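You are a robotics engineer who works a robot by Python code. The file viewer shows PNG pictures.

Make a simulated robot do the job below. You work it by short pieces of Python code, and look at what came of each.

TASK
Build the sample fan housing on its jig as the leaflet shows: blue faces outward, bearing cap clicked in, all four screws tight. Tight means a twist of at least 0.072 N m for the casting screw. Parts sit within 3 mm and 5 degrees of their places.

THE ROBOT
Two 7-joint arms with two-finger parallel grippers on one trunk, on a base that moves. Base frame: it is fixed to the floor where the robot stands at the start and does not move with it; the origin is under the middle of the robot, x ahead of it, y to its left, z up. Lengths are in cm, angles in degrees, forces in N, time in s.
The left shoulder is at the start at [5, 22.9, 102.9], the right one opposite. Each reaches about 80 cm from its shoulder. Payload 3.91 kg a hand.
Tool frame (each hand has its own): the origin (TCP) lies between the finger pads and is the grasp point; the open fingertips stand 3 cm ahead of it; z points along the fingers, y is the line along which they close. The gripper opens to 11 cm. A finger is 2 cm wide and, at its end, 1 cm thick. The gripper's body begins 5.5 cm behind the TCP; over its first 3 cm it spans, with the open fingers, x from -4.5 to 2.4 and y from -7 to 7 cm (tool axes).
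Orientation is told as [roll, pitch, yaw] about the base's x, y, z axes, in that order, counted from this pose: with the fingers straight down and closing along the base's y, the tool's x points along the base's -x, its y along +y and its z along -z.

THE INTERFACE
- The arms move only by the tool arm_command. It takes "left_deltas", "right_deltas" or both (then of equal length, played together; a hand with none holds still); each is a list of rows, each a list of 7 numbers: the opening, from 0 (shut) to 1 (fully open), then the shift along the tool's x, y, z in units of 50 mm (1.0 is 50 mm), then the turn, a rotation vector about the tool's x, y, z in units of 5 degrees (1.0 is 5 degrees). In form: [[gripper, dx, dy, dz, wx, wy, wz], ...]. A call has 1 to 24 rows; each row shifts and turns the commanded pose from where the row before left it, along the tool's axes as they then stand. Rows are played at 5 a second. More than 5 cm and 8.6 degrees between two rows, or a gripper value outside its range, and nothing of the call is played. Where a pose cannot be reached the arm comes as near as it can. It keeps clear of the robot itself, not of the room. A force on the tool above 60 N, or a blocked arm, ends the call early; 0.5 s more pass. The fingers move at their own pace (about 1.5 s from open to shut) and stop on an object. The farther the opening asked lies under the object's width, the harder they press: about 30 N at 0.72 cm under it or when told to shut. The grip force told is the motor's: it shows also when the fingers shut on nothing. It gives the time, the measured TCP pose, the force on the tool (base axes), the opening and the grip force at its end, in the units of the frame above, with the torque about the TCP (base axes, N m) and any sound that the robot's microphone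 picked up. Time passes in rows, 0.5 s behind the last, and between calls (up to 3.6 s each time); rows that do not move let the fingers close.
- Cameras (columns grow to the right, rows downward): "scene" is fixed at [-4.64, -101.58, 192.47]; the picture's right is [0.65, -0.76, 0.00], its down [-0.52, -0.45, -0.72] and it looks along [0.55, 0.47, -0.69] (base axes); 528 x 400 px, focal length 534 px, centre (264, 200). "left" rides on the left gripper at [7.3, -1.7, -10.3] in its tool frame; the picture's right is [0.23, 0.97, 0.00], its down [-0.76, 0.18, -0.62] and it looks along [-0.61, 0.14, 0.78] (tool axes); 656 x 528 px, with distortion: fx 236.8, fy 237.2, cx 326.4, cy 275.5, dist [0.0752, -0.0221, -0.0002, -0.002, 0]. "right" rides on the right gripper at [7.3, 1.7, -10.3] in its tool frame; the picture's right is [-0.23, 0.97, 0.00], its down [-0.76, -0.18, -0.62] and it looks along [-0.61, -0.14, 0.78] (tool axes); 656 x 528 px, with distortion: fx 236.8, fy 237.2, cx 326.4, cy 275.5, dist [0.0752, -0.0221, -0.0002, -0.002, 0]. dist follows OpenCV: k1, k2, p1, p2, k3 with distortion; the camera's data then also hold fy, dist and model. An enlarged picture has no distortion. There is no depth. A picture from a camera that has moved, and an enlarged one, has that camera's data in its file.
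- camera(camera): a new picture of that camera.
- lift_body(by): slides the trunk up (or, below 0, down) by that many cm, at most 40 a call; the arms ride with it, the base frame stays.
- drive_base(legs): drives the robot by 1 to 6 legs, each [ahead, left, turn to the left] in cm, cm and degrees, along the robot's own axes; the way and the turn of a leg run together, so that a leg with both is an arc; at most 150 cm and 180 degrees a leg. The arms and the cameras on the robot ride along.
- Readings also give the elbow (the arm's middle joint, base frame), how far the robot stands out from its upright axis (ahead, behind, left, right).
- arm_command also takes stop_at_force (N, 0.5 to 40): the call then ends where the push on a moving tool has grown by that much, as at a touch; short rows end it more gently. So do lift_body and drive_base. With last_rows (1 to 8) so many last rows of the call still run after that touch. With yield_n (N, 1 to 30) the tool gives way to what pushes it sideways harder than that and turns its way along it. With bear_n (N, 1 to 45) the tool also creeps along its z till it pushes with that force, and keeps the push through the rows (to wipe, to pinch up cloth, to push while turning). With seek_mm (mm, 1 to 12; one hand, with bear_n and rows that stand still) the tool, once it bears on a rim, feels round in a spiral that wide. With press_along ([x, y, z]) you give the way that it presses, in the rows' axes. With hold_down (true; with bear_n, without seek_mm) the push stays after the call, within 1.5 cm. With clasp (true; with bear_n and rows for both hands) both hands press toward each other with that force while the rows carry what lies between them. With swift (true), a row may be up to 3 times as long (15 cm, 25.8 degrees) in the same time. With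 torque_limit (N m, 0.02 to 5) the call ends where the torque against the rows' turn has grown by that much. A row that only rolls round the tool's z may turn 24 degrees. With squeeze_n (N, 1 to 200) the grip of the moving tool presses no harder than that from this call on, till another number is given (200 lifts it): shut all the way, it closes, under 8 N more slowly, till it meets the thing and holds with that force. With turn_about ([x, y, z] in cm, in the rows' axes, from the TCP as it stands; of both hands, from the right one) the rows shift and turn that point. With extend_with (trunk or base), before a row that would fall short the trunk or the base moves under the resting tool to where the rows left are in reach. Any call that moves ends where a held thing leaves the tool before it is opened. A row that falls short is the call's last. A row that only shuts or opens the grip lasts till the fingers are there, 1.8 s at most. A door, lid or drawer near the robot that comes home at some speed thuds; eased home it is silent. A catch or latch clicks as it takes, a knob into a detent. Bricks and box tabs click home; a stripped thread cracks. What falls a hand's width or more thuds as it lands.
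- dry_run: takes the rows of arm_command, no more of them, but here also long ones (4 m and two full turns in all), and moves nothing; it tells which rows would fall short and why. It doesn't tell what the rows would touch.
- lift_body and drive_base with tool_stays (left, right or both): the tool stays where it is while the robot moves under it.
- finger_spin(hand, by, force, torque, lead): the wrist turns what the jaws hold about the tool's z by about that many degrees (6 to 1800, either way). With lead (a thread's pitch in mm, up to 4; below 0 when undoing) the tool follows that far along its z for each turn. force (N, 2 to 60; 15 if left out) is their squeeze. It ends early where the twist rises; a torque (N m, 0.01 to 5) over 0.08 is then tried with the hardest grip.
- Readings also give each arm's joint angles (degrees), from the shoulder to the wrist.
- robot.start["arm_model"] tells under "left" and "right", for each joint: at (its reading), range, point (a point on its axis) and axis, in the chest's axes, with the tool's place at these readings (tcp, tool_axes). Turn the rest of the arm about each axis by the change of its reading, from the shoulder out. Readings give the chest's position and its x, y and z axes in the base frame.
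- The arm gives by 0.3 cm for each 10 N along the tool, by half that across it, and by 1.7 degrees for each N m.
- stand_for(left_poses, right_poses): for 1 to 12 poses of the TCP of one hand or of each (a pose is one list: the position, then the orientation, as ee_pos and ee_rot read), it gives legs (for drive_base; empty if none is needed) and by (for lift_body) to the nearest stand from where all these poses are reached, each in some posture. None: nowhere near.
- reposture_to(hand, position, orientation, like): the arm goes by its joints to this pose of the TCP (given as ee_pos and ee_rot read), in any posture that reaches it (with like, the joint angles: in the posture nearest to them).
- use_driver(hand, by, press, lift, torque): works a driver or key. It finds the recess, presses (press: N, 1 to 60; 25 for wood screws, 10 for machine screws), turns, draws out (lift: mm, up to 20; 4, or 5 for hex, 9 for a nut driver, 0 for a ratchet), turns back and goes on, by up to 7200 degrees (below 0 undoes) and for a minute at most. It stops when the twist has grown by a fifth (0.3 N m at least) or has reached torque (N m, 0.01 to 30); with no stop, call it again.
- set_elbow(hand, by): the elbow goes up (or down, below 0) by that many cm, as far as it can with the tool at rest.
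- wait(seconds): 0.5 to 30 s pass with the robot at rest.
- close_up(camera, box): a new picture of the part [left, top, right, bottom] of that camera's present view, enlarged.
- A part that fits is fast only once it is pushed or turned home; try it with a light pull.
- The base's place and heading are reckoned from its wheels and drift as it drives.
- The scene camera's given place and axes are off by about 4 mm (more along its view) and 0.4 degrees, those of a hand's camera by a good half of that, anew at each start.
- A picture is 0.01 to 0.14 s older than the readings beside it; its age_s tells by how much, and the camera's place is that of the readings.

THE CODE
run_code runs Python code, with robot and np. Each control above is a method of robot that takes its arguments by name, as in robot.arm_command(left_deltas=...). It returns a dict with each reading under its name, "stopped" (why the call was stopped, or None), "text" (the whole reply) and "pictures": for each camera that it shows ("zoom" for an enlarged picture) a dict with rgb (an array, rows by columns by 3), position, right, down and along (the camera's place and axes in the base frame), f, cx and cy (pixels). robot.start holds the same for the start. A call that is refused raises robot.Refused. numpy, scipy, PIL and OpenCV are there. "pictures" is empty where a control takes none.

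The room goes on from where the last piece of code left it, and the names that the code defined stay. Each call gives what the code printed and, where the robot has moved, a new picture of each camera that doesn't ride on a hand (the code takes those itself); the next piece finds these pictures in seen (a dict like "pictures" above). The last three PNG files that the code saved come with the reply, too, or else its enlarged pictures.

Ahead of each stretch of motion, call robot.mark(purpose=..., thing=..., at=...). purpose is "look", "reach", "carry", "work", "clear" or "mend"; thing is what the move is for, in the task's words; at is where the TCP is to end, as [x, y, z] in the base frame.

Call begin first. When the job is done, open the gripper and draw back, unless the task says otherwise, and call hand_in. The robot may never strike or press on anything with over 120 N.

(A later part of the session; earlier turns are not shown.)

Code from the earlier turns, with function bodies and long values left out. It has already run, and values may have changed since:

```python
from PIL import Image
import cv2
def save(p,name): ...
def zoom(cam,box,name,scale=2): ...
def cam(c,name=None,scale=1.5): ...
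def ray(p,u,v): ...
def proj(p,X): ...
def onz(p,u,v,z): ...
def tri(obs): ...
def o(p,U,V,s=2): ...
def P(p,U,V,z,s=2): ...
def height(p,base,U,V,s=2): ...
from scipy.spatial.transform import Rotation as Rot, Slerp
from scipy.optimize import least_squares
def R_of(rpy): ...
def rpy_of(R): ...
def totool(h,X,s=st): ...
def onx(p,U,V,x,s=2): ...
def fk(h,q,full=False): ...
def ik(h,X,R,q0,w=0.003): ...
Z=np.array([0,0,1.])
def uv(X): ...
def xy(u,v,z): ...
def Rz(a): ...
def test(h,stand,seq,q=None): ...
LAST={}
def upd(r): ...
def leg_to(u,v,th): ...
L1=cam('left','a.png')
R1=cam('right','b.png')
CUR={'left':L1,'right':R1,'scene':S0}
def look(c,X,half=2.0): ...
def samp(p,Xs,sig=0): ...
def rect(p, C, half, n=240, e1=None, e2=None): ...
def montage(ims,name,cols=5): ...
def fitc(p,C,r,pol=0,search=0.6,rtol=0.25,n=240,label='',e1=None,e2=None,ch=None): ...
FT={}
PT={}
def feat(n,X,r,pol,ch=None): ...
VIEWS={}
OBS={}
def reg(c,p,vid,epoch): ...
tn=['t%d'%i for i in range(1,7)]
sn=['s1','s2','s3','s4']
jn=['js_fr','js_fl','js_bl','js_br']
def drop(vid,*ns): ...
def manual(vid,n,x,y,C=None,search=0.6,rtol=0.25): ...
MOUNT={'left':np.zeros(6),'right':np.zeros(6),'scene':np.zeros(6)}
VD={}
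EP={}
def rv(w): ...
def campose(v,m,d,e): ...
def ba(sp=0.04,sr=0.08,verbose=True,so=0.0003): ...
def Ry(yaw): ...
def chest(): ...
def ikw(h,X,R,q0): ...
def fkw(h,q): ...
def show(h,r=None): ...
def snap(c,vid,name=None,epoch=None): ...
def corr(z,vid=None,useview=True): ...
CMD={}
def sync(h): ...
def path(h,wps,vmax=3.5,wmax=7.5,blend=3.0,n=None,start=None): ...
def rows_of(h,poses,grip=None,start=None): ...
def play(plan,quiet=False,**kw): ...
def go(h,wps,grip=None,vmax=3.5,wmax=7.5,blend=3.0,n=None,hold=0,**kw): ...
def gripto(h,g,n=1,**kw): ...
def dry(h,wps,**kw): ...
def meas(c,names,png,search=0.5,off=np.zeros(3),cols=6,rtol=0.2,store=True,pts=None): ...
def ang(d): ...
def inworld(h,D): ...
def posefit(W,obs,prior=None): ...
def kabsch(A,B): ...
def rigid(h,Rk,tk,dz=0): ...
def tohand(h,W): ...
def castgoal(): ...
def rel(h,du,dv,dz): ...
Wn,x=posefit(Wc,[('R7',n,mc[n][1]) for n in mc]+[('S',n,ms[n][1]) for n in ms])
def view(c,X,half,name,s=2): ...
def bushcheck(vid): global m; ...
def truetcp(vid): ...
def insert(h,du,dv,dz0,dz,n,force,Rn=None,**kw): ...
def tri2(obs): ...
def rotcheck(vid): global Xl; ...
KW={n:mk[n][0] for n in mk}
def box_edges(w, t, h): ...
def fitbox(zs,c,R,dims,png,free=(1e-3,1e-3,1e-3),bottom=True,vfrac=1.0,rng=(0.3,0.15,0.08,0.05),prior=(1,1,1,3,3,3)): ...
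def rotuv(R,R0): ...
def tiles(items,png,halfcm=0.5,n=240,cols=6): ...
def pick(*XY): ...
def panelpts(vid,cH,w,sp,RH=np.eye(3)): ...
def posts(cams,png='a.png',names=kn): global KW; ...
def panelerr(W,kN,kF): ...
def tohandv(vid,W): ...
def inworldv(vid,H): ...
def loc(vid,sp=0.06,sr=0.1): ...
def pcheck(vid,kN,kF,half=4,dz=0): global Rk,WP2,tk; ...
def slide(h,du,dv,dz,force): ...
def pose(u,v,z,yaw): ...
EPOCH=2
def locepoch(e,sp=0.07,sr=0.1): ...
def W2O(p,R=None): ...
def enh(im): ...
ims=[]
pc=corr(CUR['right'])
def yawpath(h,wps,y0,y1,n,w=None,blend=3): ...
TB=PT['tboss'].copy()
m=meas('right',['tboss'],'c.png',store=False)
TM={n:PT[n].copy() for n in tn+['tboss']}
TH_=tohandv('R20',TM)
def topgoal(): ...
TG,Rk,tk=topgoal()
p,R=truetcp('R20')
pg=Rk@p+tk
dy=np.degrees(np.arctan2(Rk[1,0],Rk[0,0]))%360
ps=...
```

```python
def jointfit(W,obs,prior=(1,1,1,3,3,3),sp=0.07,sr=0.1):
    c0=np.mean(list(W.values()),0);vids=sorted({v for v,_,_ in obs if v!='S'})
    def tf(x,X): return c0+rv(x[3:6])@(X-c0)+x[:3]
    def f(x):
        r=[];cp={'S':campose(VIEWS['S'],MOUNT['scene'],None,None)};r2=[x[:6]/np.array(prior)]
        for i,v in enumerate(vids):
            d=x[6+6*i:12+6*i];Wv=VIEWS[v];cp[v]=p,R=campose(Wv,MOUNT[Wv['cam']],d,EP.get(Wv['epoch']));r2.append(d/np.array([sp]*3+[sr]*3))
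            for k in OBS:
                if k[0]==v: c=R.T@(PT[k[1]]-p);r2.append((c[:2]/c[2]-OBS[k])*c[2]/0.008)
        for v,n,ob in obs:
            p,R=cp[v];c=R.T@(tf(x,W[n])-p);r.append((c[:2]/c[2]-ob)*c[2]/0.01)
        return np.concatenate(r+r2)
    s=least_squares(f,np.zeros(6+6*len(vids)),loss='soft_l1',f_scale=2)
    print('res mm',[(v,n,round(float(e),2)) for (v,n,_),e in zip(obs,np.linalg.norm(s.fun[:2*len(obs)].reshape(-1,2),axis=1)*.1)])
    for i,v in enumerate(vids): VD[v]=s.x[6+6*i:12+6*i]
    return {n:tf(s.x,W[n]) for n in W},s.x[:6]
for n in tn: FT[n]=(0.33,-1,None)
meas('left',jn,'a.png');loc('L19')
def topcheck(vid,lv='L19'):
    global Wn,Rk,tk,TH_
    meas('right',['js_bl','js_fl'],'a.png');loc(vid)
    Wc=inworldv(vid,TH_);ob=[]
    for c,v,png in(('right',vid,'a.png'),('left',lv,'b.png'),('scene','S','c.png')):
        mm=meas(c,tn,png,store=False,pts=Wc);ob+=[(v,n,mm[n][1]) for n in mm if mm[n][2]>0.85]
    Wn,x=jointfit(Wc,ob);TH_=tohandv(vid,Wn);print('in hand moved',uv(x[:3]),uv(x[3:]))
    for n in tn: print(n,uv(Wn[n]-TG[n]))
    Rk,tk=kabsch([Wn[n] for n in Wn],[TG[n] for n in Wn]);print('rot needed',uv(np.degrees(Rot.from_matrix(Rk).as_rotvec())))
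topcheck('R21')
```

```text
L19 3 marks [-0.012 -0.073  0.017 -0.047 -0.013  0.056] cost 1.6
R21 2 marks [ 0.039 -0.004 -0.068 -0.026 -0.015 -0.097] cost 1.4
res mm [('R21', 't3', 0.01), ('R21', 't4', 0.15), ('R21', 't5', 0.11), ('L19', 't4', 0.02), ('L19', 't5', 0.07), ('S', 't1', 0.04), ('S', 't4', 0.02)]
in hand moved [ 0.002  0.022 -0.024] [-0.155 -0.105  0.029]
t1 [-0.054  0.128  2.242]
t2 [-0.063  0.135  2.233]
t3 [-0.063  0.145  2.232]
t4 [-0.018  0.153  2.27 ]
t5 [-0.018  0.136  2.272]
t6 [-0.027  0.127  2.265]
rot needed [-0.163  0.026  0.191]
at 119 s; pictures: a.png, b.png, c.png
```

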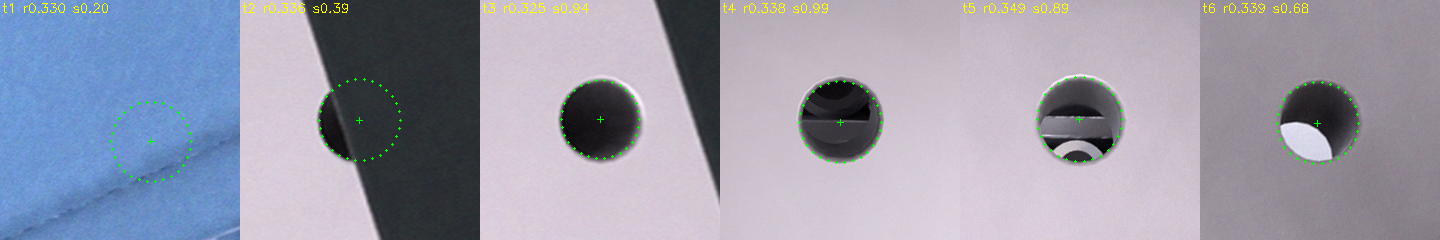

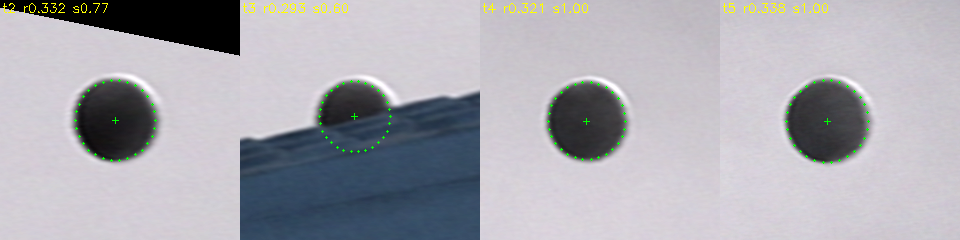

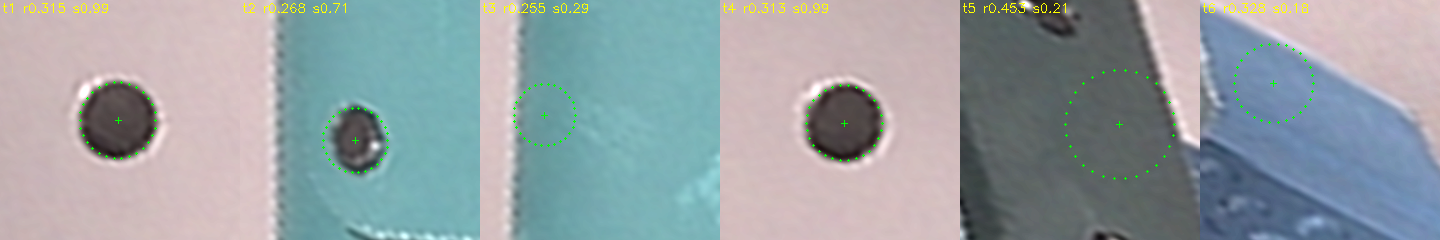

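```python
r=go('right',[rel('right',0.03,-0.1,-0.85)],n=2)
snap('right','R22');topcheck('R22')
```

```text
right t 120.1 uvz [82.7  -2.75 99.61] yaw -72.1 lean [-0.03  0.1 ] F [-0.7 -0.2 -4.1] T [-0.01  0.08 -0.02] w 3.48 g 30.4 q [100, 35, -90, 120, -80, 91, 2] stop: None
   > right joints allow a turn about the tool's z of: [170.0, -170.0]
R22 2 marks [-0.055 -0.001  0.029  0.011  0.039  0.035] cost 0.7
res mm [('R22', 't3', 0.03), ('R22', 't4', 0.11), ('R22', 't5', 0.07), ('L19', 't2', 0.11), ('L19', 't4', 0.04), ('L19', 't5', 0.02), ('L19', 't6', 0.02), ('S', 't1', 0.24), ('S', 't4', 0.02)]
in hand moved [0.012 0.081 0.059] [-0.103  0.194 -0.037]
t1 [ 0.108 -0.032  1.424]
t2 [ 0.089 -0.016  1.425]
t3 [0.089 0.003 1.434]
t4 [0.182 0.021 1.468]
t5 [ 0.182 -0.015  1.452]
t6 [ 0.163 -0.033  1.439]
rot needed [-0.111 -0.171  0.392]
at 120 s; pictures: scene, a.png, b.png, c.png
```

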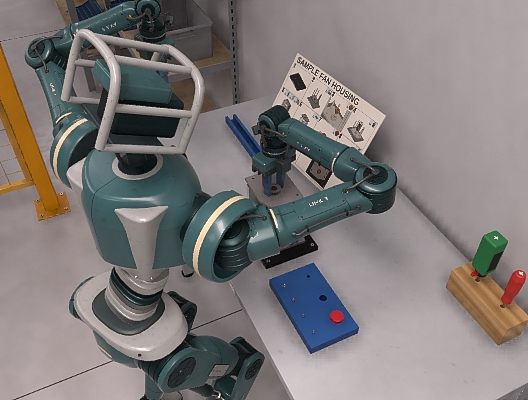

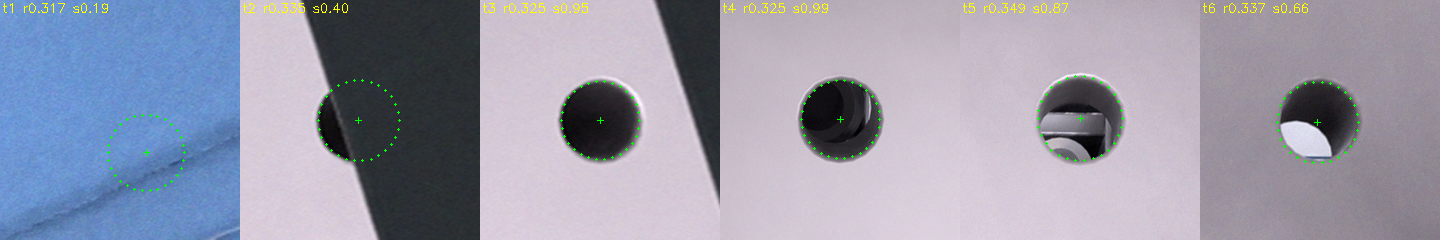

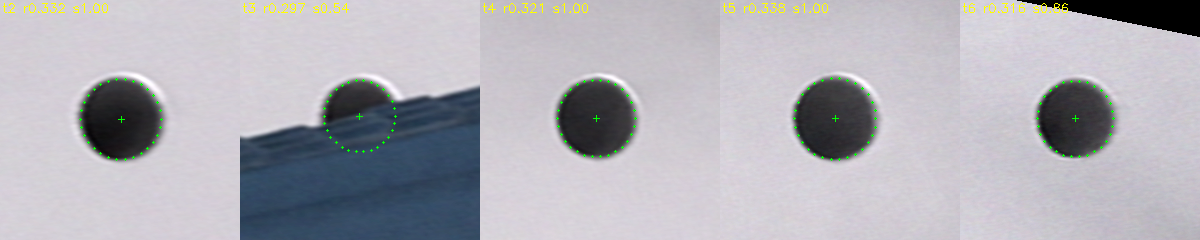

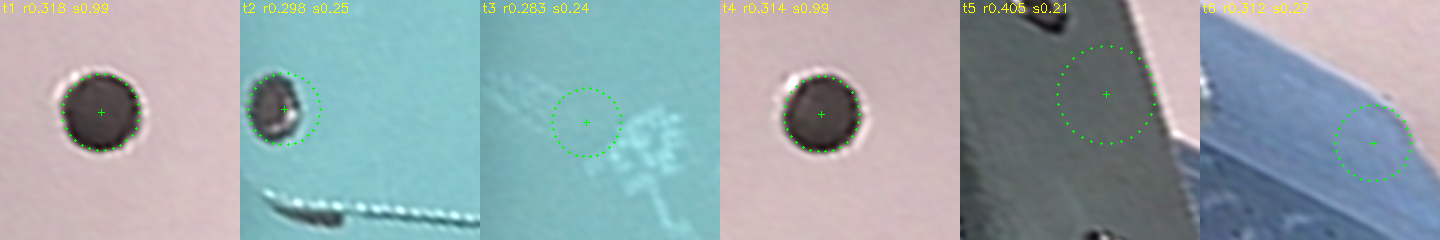

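```python
r=insert('right',-0.08,0.0,0.1,1.85,7,7,Rn=Rz(0.25)@CMD['right'][1])
snap('right','R23');topcheck('R23')
cam('right','a.png');z=view('left',TG['t5'],6,'b.png');z=view('scene',TG['tboss'],10,'c.png')
```

```text
right t 121.7 uvz [82.5  -2.76 99.33] yaw -71.6 lean [0.03 0.22] F [-0.2  1.5 -4. ] T [0.09 0.04 0.  ] w 3.48 g 30.0 q [100, 36, -90, 120, -80, 90, 2] stop: stopped in row 5 (right hand): the force on the tool changed by as much as was asked; the commanded pose now lies on the row's line, as far along as the tool got
   > right joints allow a turn about the tool's z of: [170.0, -170.0]
   > stopped in row 5 (right hand): the force on the tool changed by as much as was asked; the commanded pose now lies on the row's line, as far along as the tool got
R23 2 marks [-0.018  0.079 -0.046  0.046  0.04  -0.078] cost 1.6
res mm [('R23', 't3', 0.03), ('R23', 't4', 0.17), ('R23', 't5', 0.11), ('R23', 't6', 0.03), ('L19', 't2', 0.08), ('L19', 't4', 0.06), ('L19', 't5', 0.02), ('L19', 't6', 0.05), ('S', 't1', 0.07), ('S', 't4', 0.07)]
in hand moved [ 0.001  0.065 -0.058] [0.974 0.65  0.986]
t1 [-0.014  0.017  0.825]
t2 [ 0.037 -0.024  0.771]
t3 [ 0.037 -0.075  0.803]
t4 [-0.207 -0.13   1.223]
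t5 [-0.208 -0.035  1.165]
t6 [-0.157  0.014  1.055]
rot needed [-1.639 -0.651 -1.037]
at 122 s; pictures: scene, a.png, b.png, c.png
```

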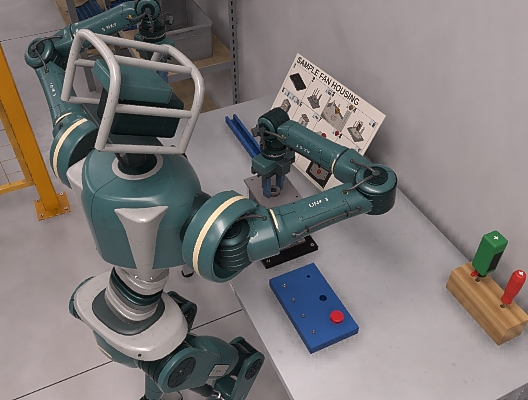

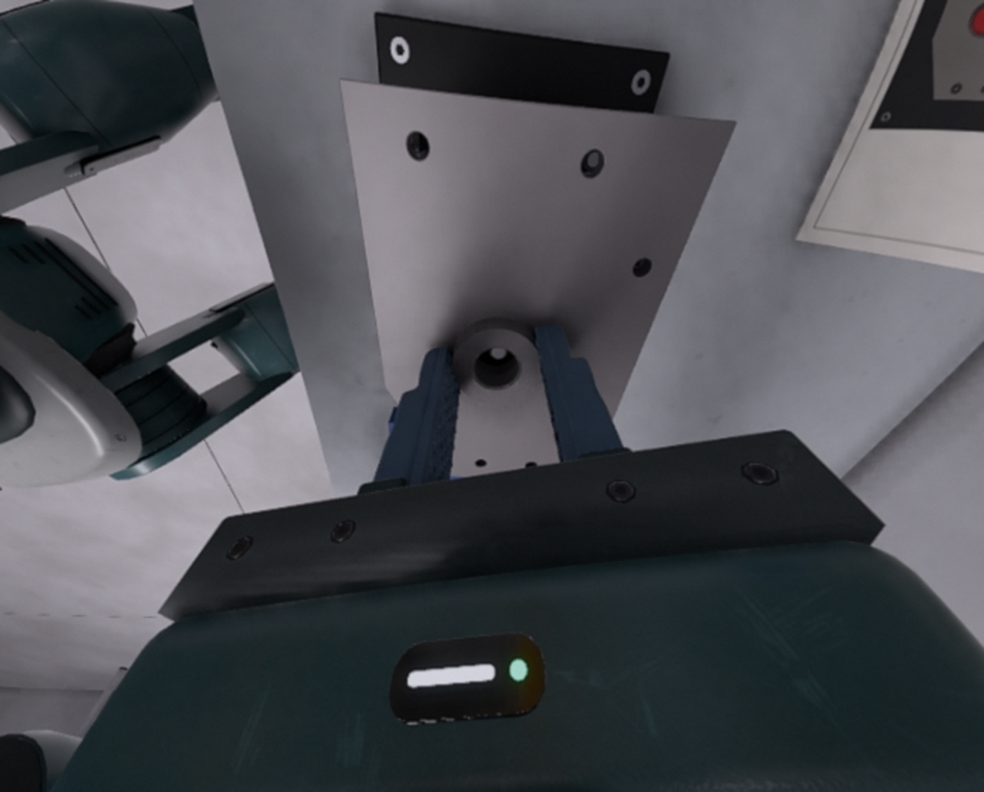

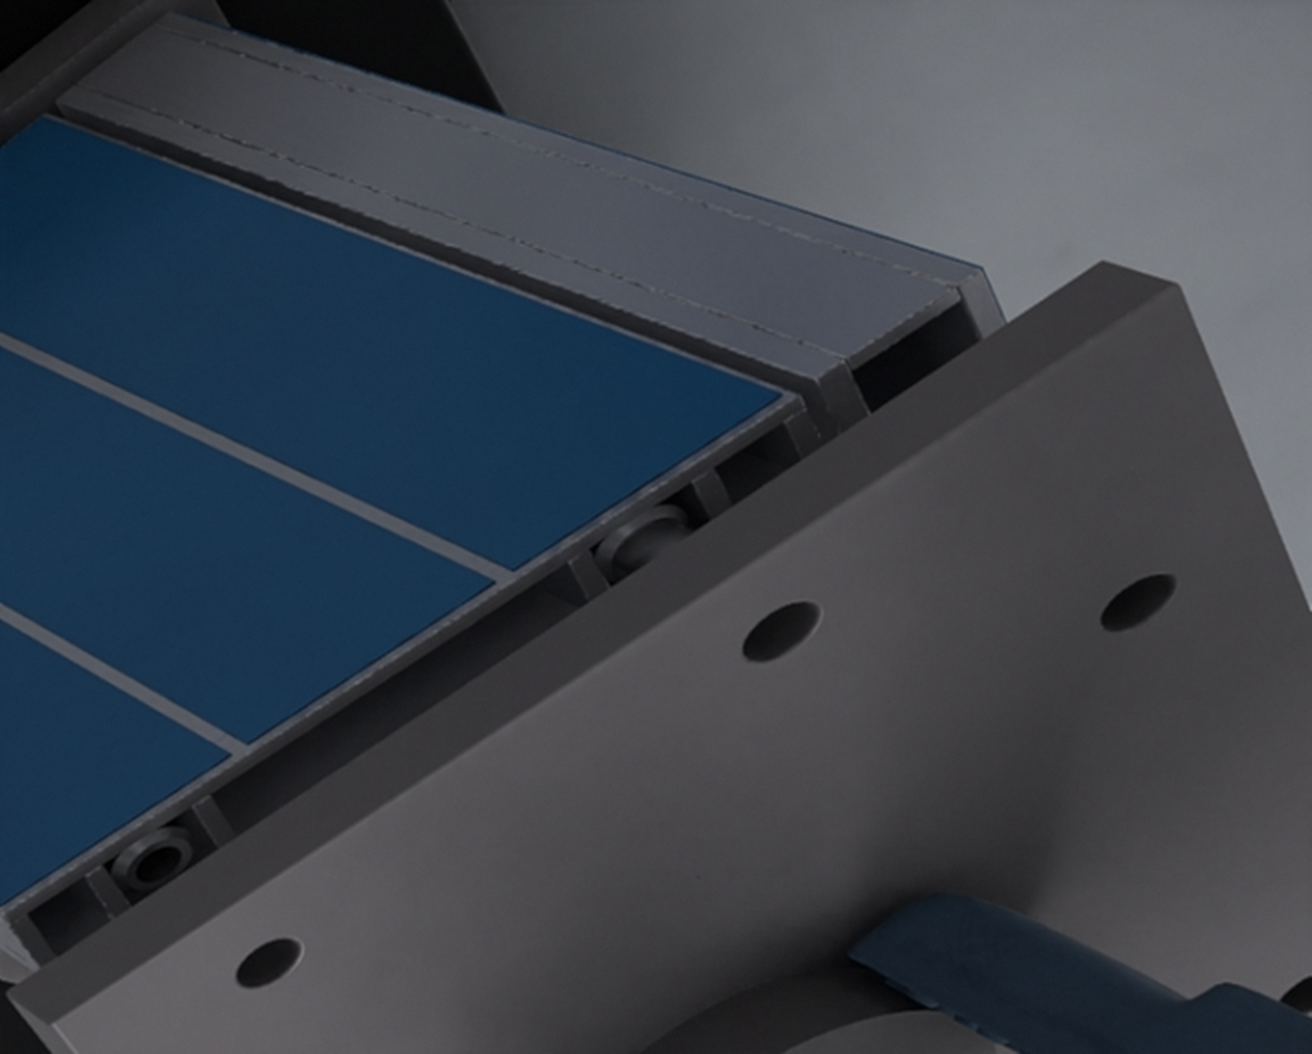

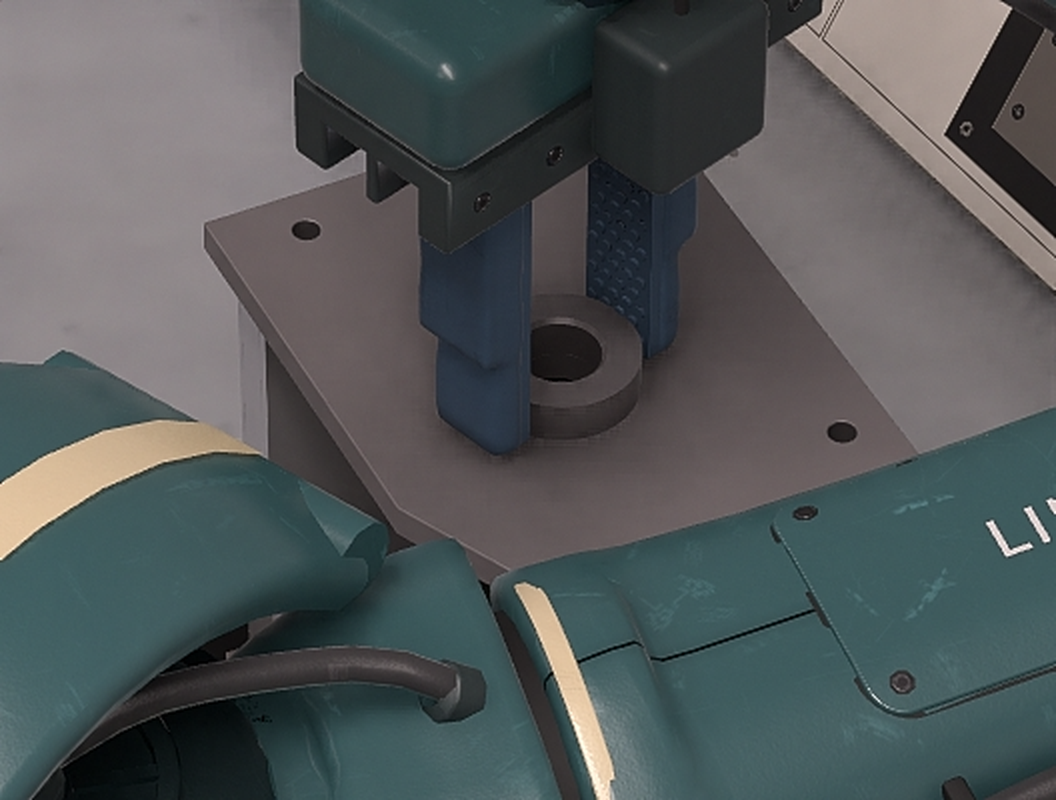

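```python
p0,R0_=CMD['right']
Rl=rv(xy(-1.4,-0.5,0))
ps=[(p0+xy(0.05,0.04,0),Rz(-0.75)@R0_),(p0+xy(0.05,0.04,0),Rz(-0.75)@R0_)]
r=play({'right':(ps,None)},stop_at_force=6)
snap('right','R24');topcheck('R24')
```

```text
right t 122.2 uvz [82.63 -2.72 99.19] yaw -72.2 lean [-0.06  0.19] F [-1.3  1.6 -2.1] T [0.04 0.07 0.01] w 3.48 g 30.1 q [100, 36, -90, 120, -80, 90, 3] stop: None
   > right joints allow a turn about the tool's z of: [170.0, -170.0]
R24 2 marks [-0.036  0.144 -0.003  0.09   0.041 -0.031] cost 3.0
res mm [('R24', 't3', 0.03), ('R24', 't4', 0.15), ('R24', 't5', 0.13), ('L19', 't2', 0.08), ('L19', 't4', 0.05), ('L19', 't5', 0.06), ('L19', 't6', 0.08), ('S', 't1', 0.04), ('S', 't4', 0.07)]
in hand moved [-0.031  0.017  0.001] [-0.022 -0.134 -0.003]
t1 [ 0.019 -0.005  0.824]
t2 [ 0.043 -0.024  0.769]
t3 [ 0.043 -0.049  0.808]
t4 [-0.072 -0.079  1.26 ]
t5 [-0.072 -0.033  1.189]
t6 [-0.049 -0.008  1.068]
rot needed [-1.753 -0.774 -0.499]
at 122 s; pictures: scene, a.png, b.png, c.png
```

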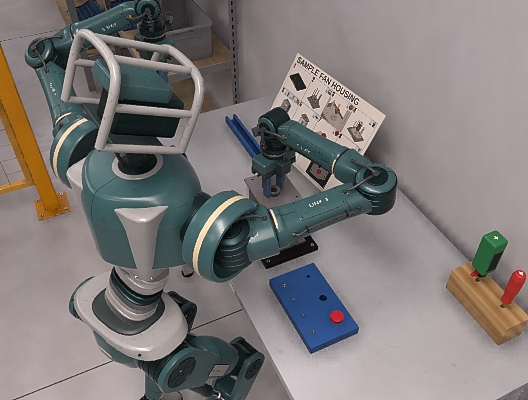

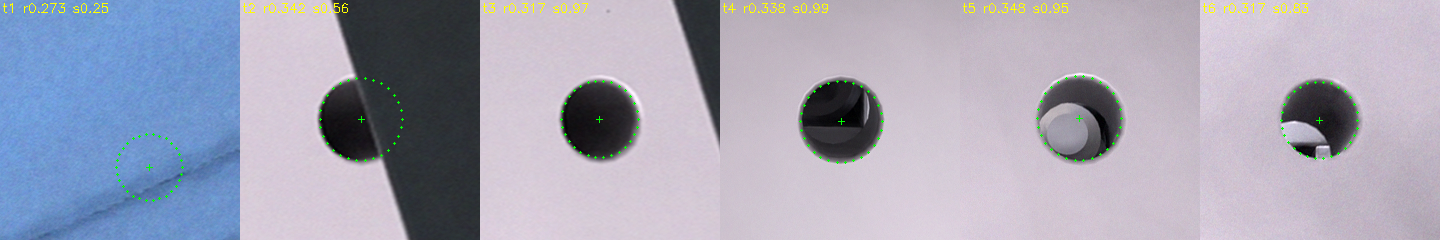

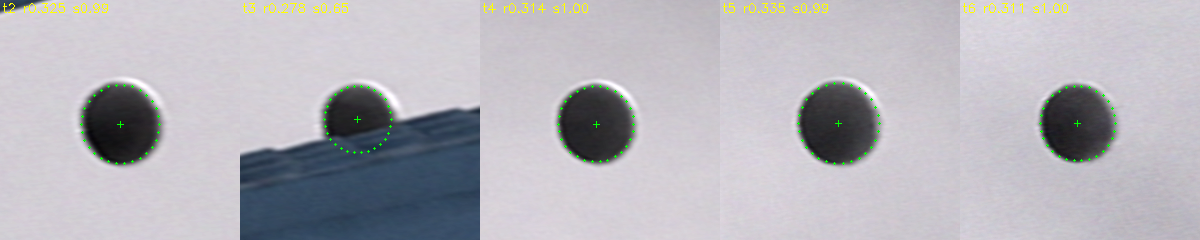

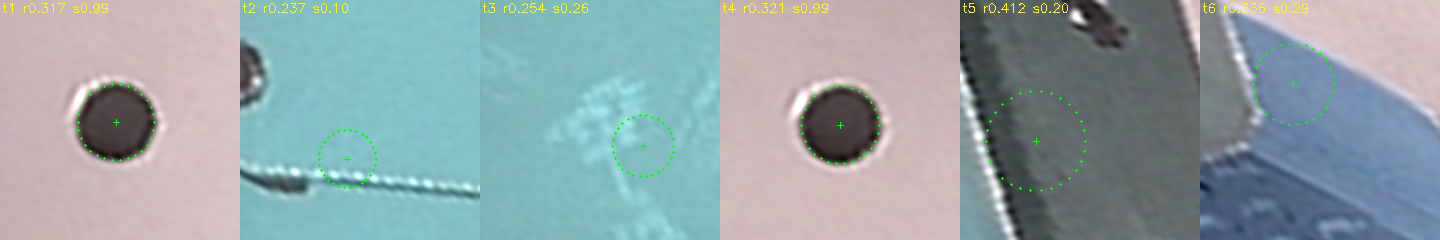

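```python
p0,R0_=CMD['right'];piv=p0-3.6*Z
ps=[]
for s,dz in((0.5,0.1),(1,0.25),(1,0.45),(1,0.65),(1,0.85),(1,1.05),(1,1.25),(1,1.45)):
    Rl=rv(s*xy(-1.55,-0.6,-0.15));ps.append((piv+Rl@(p0-piv)-dz*Z,Rl@R0_))
r=play({'right':(ps,None)},stop_at_force=9)
snap('right','R25');topcheck('R25')
cam('right','a.png');z=view('left',TG['t5'],6,'b.png');z=view('scene',TG['tboss'],10,'c.png')
```

```text
right t 124.6 uvz [82.54 -2.67 98.22] yaw -72.6 lean [ 0.76 -1.44] F [-1.9 -0.1 -2.7] T [ 0.03  0.   -0.07] w 3.48 g 30.0 q [99, 34, -92, 120, -82, 91, 4] stop: stopped in row 8 (right hand): the force on the tool changed by as much as was asked; the commanded pose now lies on the row's line, as far along as the tool got
   > right joints allow a turn about the tool's z of: [170.0, -170.0]
   > stopped in row 8 (right hand): the force on the tool changed by as much as was asked; the commanded pose now lies on the row's line, as far along as the tool got
R25 2 marks [ 0.022  0.108 -0.006  0.071 -0.007 -0.149] cost 2.8
res mm [('R25', 't3', 0.02), ('R25', 't4', 0.06), ('R25', 't6', 0.04), ('L19', 't4', 0.02), ('L19', 't6', 0.05), ('S', 't1', 0.05), ('S', 't4', 0.03)]
in hand moved [ 0.     0.021 -0.014] [-0.099  0.068  0.248]
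t1 [0.044 0.008 0.065]
t2 [ 0.067 -0.01   0.069]
t3 [ 0.067 -0.032  0.068]
t4 [-0.042 -0.054  0.046]
t5 [-0.042 -0.012  0.048]
t6 [-0.02   0.009  0.053]
rot needed [ 0.089  0.02  -0.457]
at 125 s; pictures: scene, a.png, b.png, c.png
```

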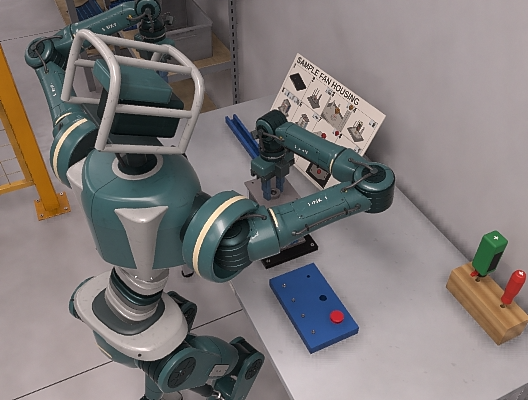

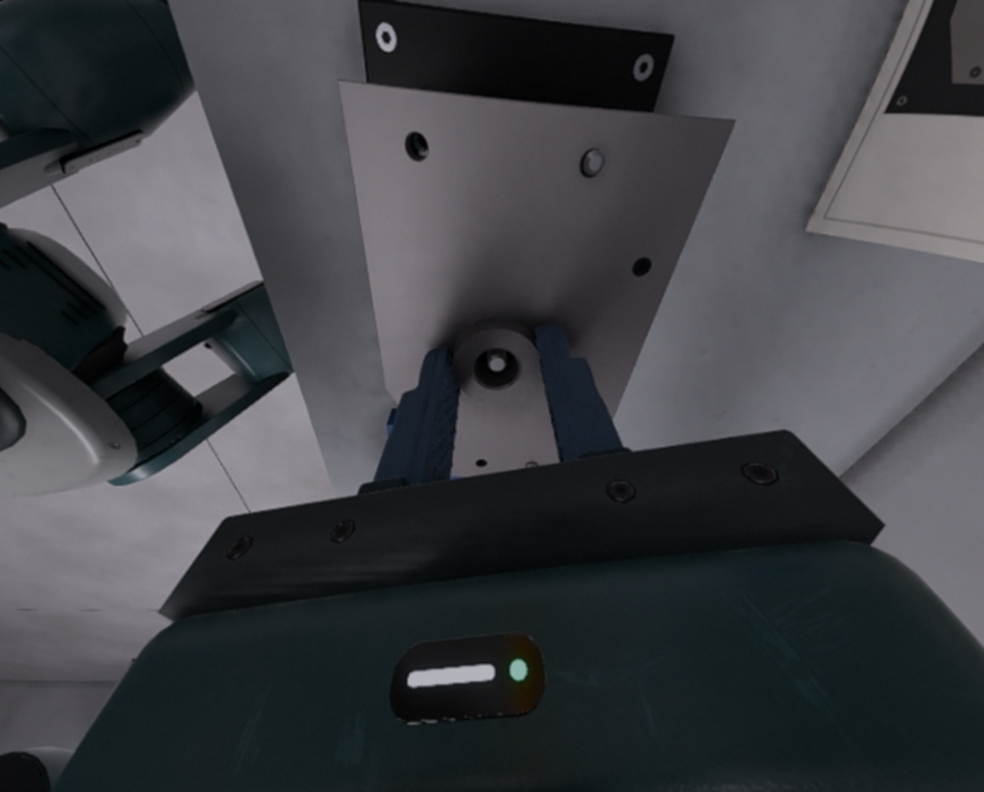

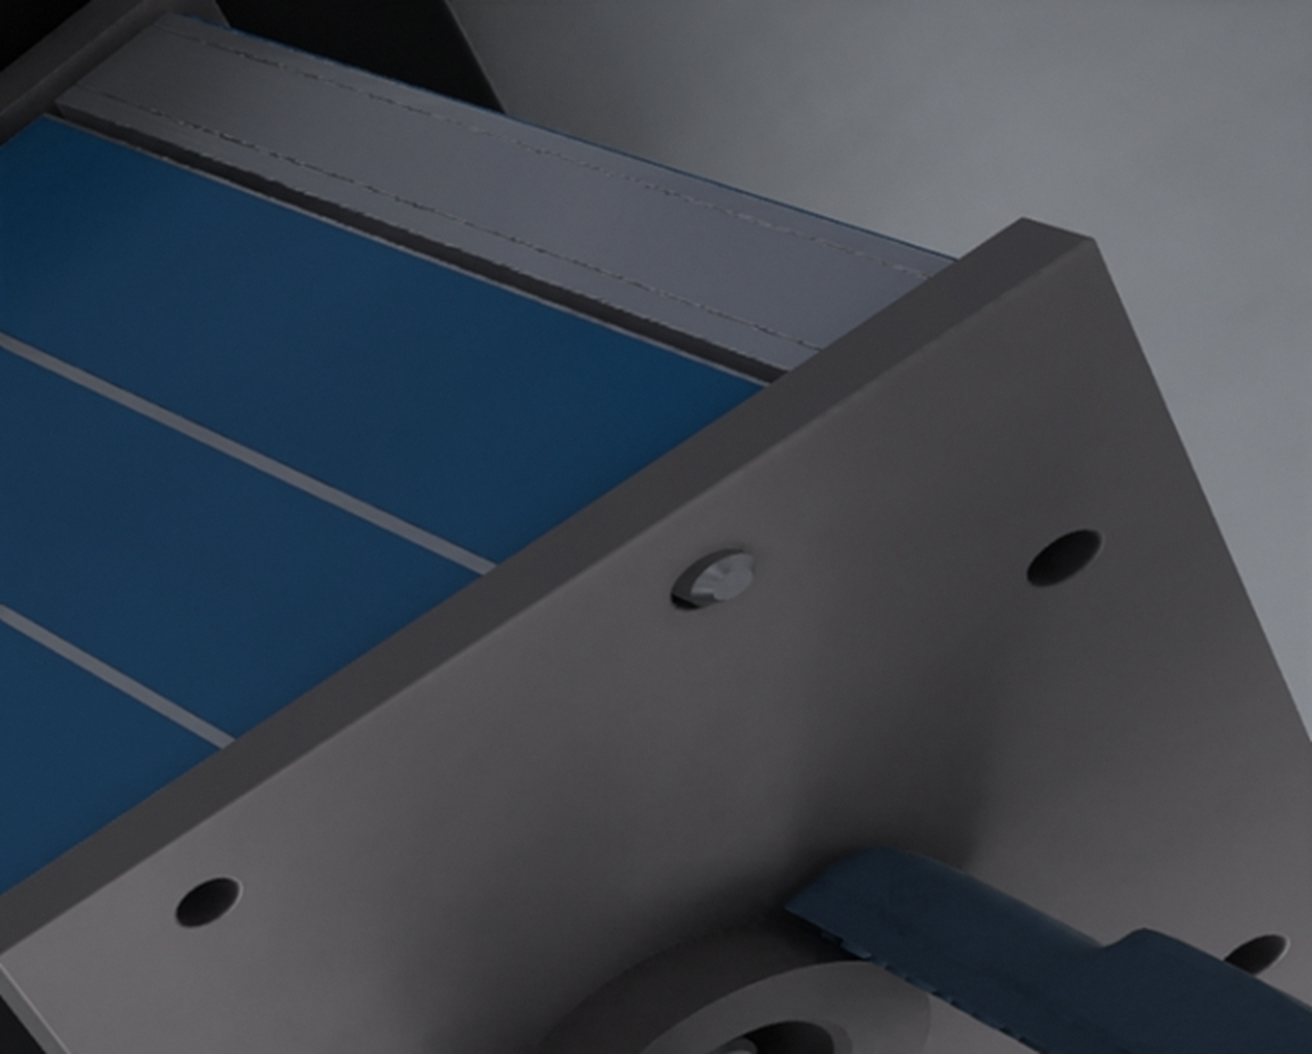

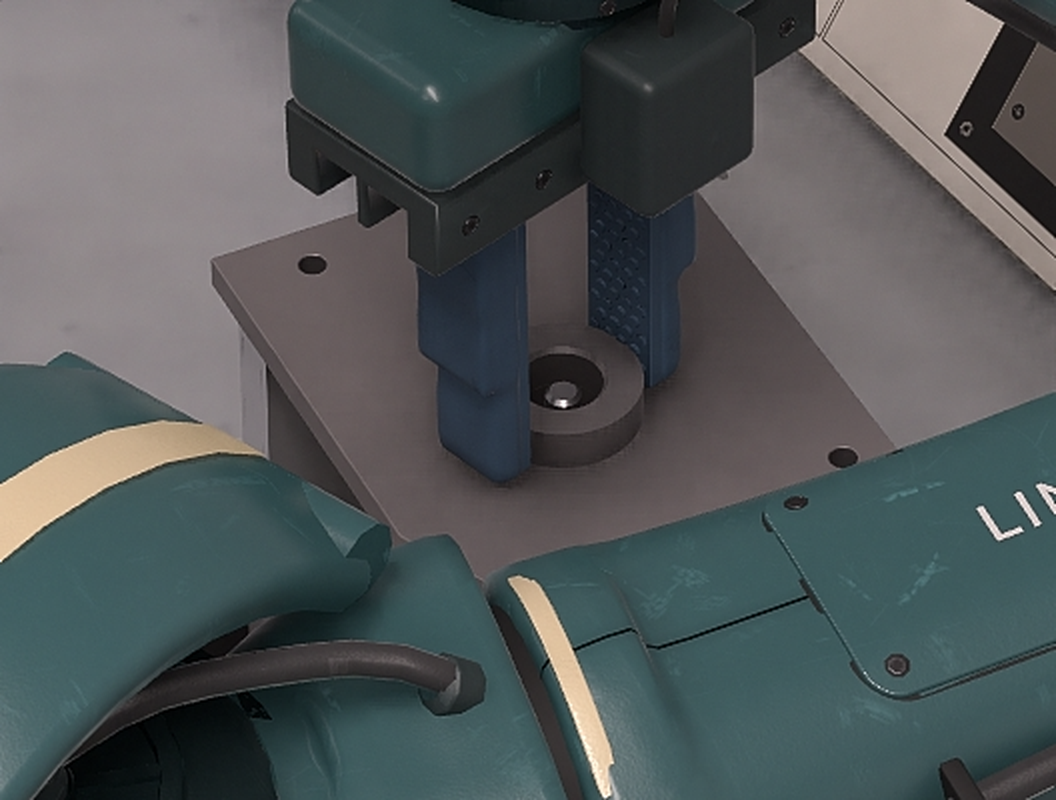

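```python
TW={n:Wn[n]-0.04*Z for n in Wn}
robot.mark(purpose='clear',thing='top plate',at=(CMD['right'][0]+4*Z).tolist())
r=gripto('right',0.44,quiet=True)
C=PT['cap']*[1,1,0];p,R=truetcp('R25')
robot.mark(purpose='reach',thing='bearing cap',at=(C+85.72*Z).tolist())
ps=yawpath('right',[p+4.2*Z,xy(86,-16,101.5),C+xy(1.5,0,95),C+89*Z],-72.6,-130,15,blend=3)
for a,b in ps: print(uv(a).round(1),end=' ')
t=robot.dry_run(right_deltas=rows_of('right',ps+[(ps[-1][0]-3.3*Z,ps[-1][1])]))['text'];print(t)
assert 'every row' in t
r=play({'right':(ps,0.44)})
snap('right','R26','a.png');m=meas('right',['cap','js_br','js_fr']+sn,'b.png');loc('R26')
p,R=truetcp('R26');print(uv(p),np.degrees(uv(R[:,2])),uv(PT['cap']))
ob=[]
for c,v in(('left','L19'),('scene','S')):
    mm=meas(c,['t1','t3','t4','t6'],'c.png',store=False,pts=TW);ob+=[(v,n,mm[n][1]) for n in mm if mm[n][2]>0.85]
TW,x=jointfit(TW,ob,prior=(.2,.2,.2,.1,.1,.5))
for n in TW: print(n,uv(TW[n]))
```

```text
[82.6 -2.6 99.8] [ 82.8  -3.2 101.8] [ 83.5  -5.9 102.2] [ 84.3  -9.2 102. ] [ 85.1 -12.5 101.8] [ 85.7 -15.8 101.3] [ 85.8 -19.1 100.5] [ 85.6 -22.4  99.4] [ 85.4 -25.6  98.4] [ 85.2 -28.9  97.3] [ 85.  -32.1  96.3] [ 84.7 -35.   95. ] [ 84.1 -36.2  92.5] [ 83.5 -36.2  90.2] [ 83.2 -36.2  89. ] every row is in reach
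right t 128.6 uvz [ 83.34 -36.15  89.13] yaw -129.8 lean [-0.35 -0.1 ] F [0.7 0.6 0.7] T [0.02 0.03 0.  ] w 4.87 g 0.1 q [92, 113, -104, 140, -100, 83, 4] stop: None
   > right joints allow a turn about the tool's z of: [170.0, -170.0]
R26 2 marks [-0.007 -0.027  0.005 -0.     0.009  0.024] cost 0.2
[ 83.341 -36.255  89.138] [ -0.382  -0.043 -57.294] [ 83.21  -36.259  83.505]
res mm [('L19', 't3', 0.02), ('L19', 't4', 0.04), ('L19', 't6', 0.03), ('S', 't1', 0.02), ('S', 't3', 0.06), ('S', 't4', 0.05), ('S', 't6', 0.01)]
t1 [87.604 -6.814 95.181]
t2 [85.301 -9.613 95.184]
t3 [82.497 -9.612 95.184]
t4 [79.792  4.001 95.176]
t5 [84.997  4.001 95.175]
t6 [87.601  1.197 95.176]
tboss [82.694 -2.807 96.179]
at 129 s; pictures: scene, a.png, b.png, c.png
```

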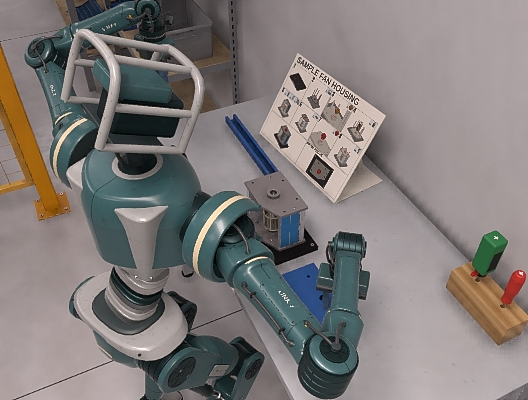

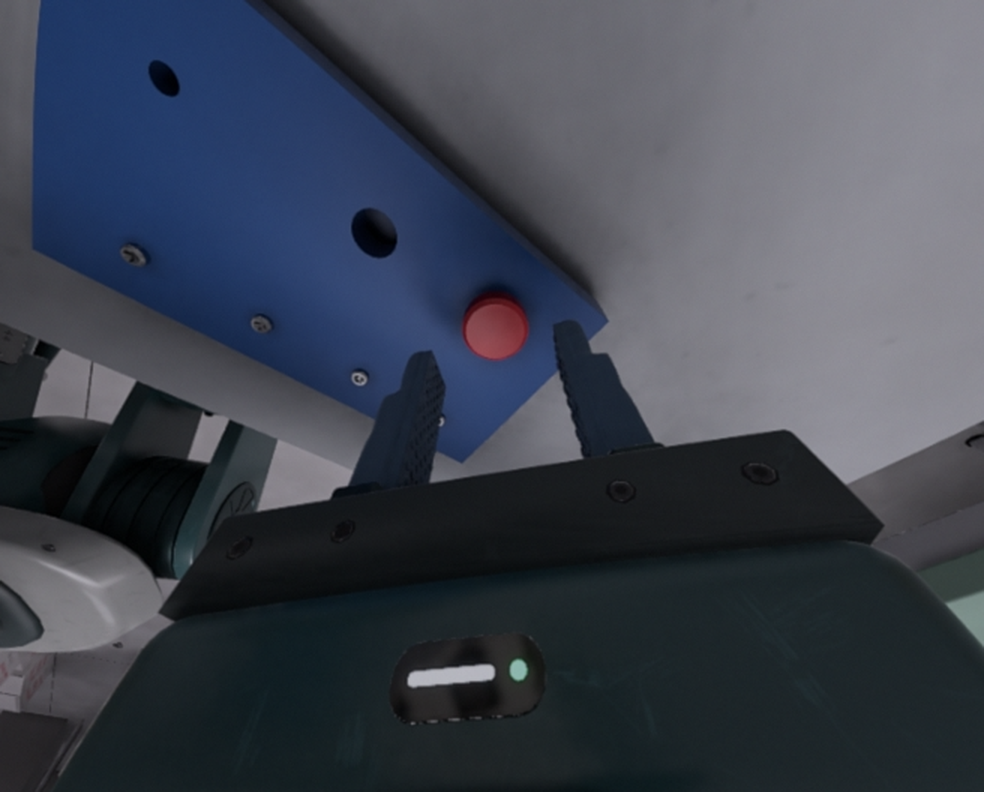

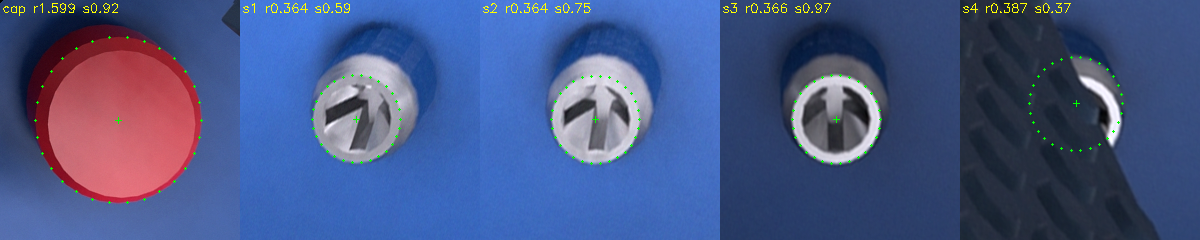

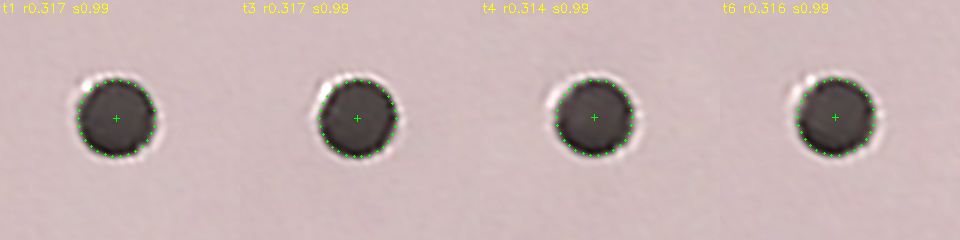

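```python
PT['rtip']=xy(82.73,-2.79,95.8);ms=meas('scene',['rtip'],'b.png',store=False,search=0.3);print('rotor tip',uv(ms['rtip'][0]),ms['rtip'][2:])
z=view('scene',TW['tboss']-3*Z,9,'c.png')
for n in('t1','t3','t4','t6'): feat('h'+n[1],TW[n],0.32,-1)
hn=['h1','h3','h4','h6']
r=go('right',[rel('right',-0.08,0,-3.2)],n=4,stop_at_force=4)
r=gripto('right',0.0)
snap('right','R27');m=meas('right',['cap']+sn,'b.png');OBS[('R27','cap')]=m['cap'][1];loc('R27');CH=tohandv('R27',{'cap':PT['cap']});print(CH);drop('R27','cap')
p,R=truetcp('R27');print(uv(p))
TBW=TW['tboss'];seat=TBW[2]+p[2]-82.6
robot.mark(purpose='carry',thing='bearing cap',at=(TBW*[1,1,0]+seat*Z).tolist())
ps=yawpath('right',[p+4*Z,xy(86.5,-30,96),xy(85,-15,103),TBW*[1,1,0]+103.2*Z,TBW*[1,1,0]+(seat+2.2)*Z],-130,-90,16,w=np.r_[0,0,.5,np.ones(10),.5,0,0],blend=2.5)
for a,b in ps: print(uv(a).round(1),end=' ')
t=robot.dry_run(right_deltas=rows_of('right',ps))['text'];print(t)
assert 'every row' in t and 2.9<LAST['right_width']<3.3
r=play({'right':(ps,0.0)})
def capcheck(vid):
    global CW
    snap('right',vid,'a.png');meas('right',['js_bl','js_fl']+hn,'b.png');loc(vid)
    CW=inworldv(vid,CH);ob=[]
    for c,v in(('left','L19'),('scene','S'),('right',vid)):
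        mm=meas(c,['cap'],'b.png',store=False,pts=CW)
        if mm: print(c,uv(mm['cap'][0]-TBW),np.round(mm['cap'][2:],3))
    p,R=truetcp(vid);print('model',uv(CW['cap']-TBW),'lean',np.degrees(uv(R[:,2]))[:2])
capcheck('R28')
```

```text
rotor tip [82.669 -2.935 95.8  ] (np.float64(0.4396408975962647), np.float64(0.3875544971521041))
right t 130.3 uvz [ 83.22 -36.17  86.01] yaw -129.6 lean [-0.28 -0.03] F [-0.7  0.7 -0.2] T [0.01 0.   0.02] w 4.87 g 0.1 q [91, 112, -111, 139, -106, 77, 5] stop: None
   > right joints allow a turn about the tool's z of: [170.0, -180.0]
right t 131.1 uvz [ 83.21 -36.19  85.99] yaw -129.6 lean [-0.28 -0.03] F [ 0.4 -0.5 -0.1] T [ 0.02 -0.01  0.01] w 2.99 g 29.4 q [91, 112, -111, 139, -106, 77, 5] stop: None
   > right_mean force: [0.14, 0.14, 0.01]
   > right joints allow a turn about the tool's z of: [170.0, -180.0]
R27 2 marks [-0.039  0.071  0.038  0.025  0.019  0.015] cost 1.1
{'cap': array([ 0.074, -0.055,  2.357])}
[ 83.217 -36.349  85.862]
[ 83.2 -36.2  87.2] [ 83.4 -35.9  89.5] [ 84.2 -34.3  91.7] [ 85.3 -32.2  93.7] [ 86.2 -30.1  95.6] [ 86.3 -27.5  97.1] [ 86.  -24.7  98.4] [ 85.7 -21.9  99.7] [ 85.4 -19.1 101. ] [ 85.1 -16.3 102.3] [ 84.7 -13.4 103. ] [ 84.1 -10.4 103.1] [ 83.5  -7.4 103.1] [ 83.   -4.4 103.1] [ 82.7  -2.8 102.7] [ 82.6  -2.7 101.6] every row is in reach
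right t 134.7 uvz [ 82.84  -2.66 101.72] yaw -89.7 lean [-0.2 -0. ] F [ 0.   0.2 -0.9] T [-0.01 -0.02  0.02] w 2.99 g 30.4 q [104, 35, -90, 118, -76, 92, 19] stop: None
   > right joints allow a turn about the tool's z of: [180.0, -190.0]
R28 6 marks [-0.013  0.056 -0.053 -0.068  0.014 -0.108] cost 5.2
left [ 0.253 -0.19   3.097] [0.21  1.443]
scene [0.222 0.079 3.097] [0.504 1.559]
right [0.303 0.505 3.097] [0.244 1.599]
model [0.221 0.12  3.097] lean [-0.155 -0.236]
at 135 s; pictures: scene, c.png, a.png, b.png
```

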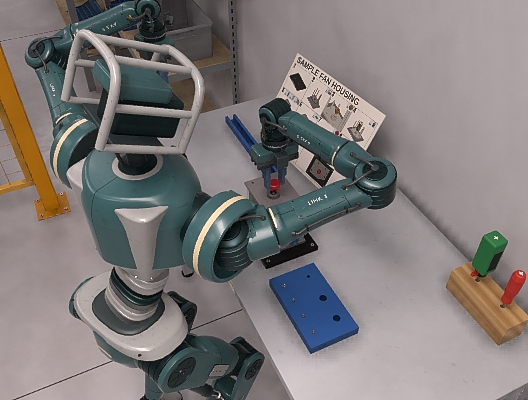

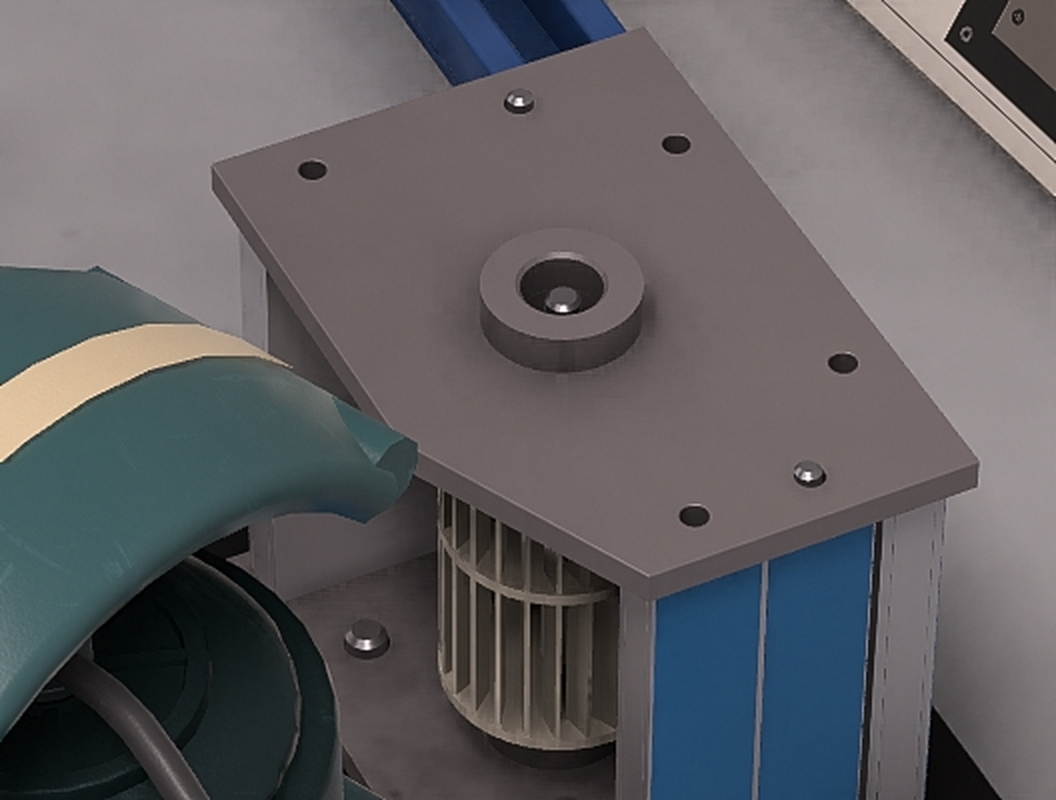

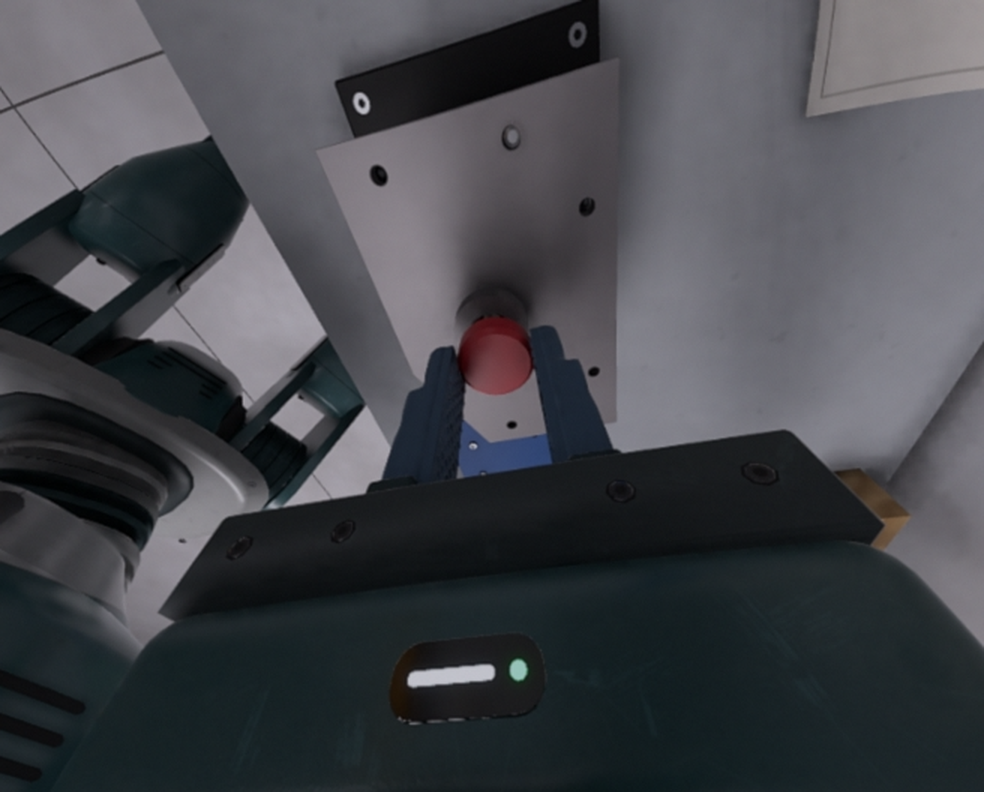

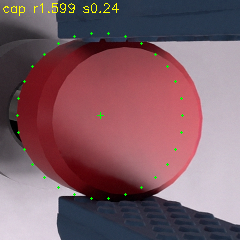

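```python
def overlay(c,X,half,circles,s=1.5,gain=1.5):
    z=corr(look(c,X,half));im=cv2.resize(np.clip(z['rgb']*gain,0,255).astype(np.uint8),None,fx=s,fy=s,interpolation=cv2.INTER_CUBIC)
    for Cc,r_ in circles:
        for t in np.linspace(0,2*np.pi,40,endpoint=False):
            q=proj(z,Cc+r_*np.array([np.cos(t),np.sin(t),0]));cv2.circle(im,tuple(np.round(q*s-.5).astype(int).tolist()),1,(0,255,0),-1)
    return im,z
def capviews():
    Cc=CW['cap'];cs=[(Cc+0.2*Z,1.4),(Cc-0.9*Z,1.6)]
    for c,png in(('left','a.png'),('scene','b.png'),('right','c.png')):
        im,z=overlay(c,Cc-Z,2.5,cs,2);Image.fromarray(im).save(png)
capviews()
```

```text
at 135 s; pictures: a.png, b.png, c.png
```

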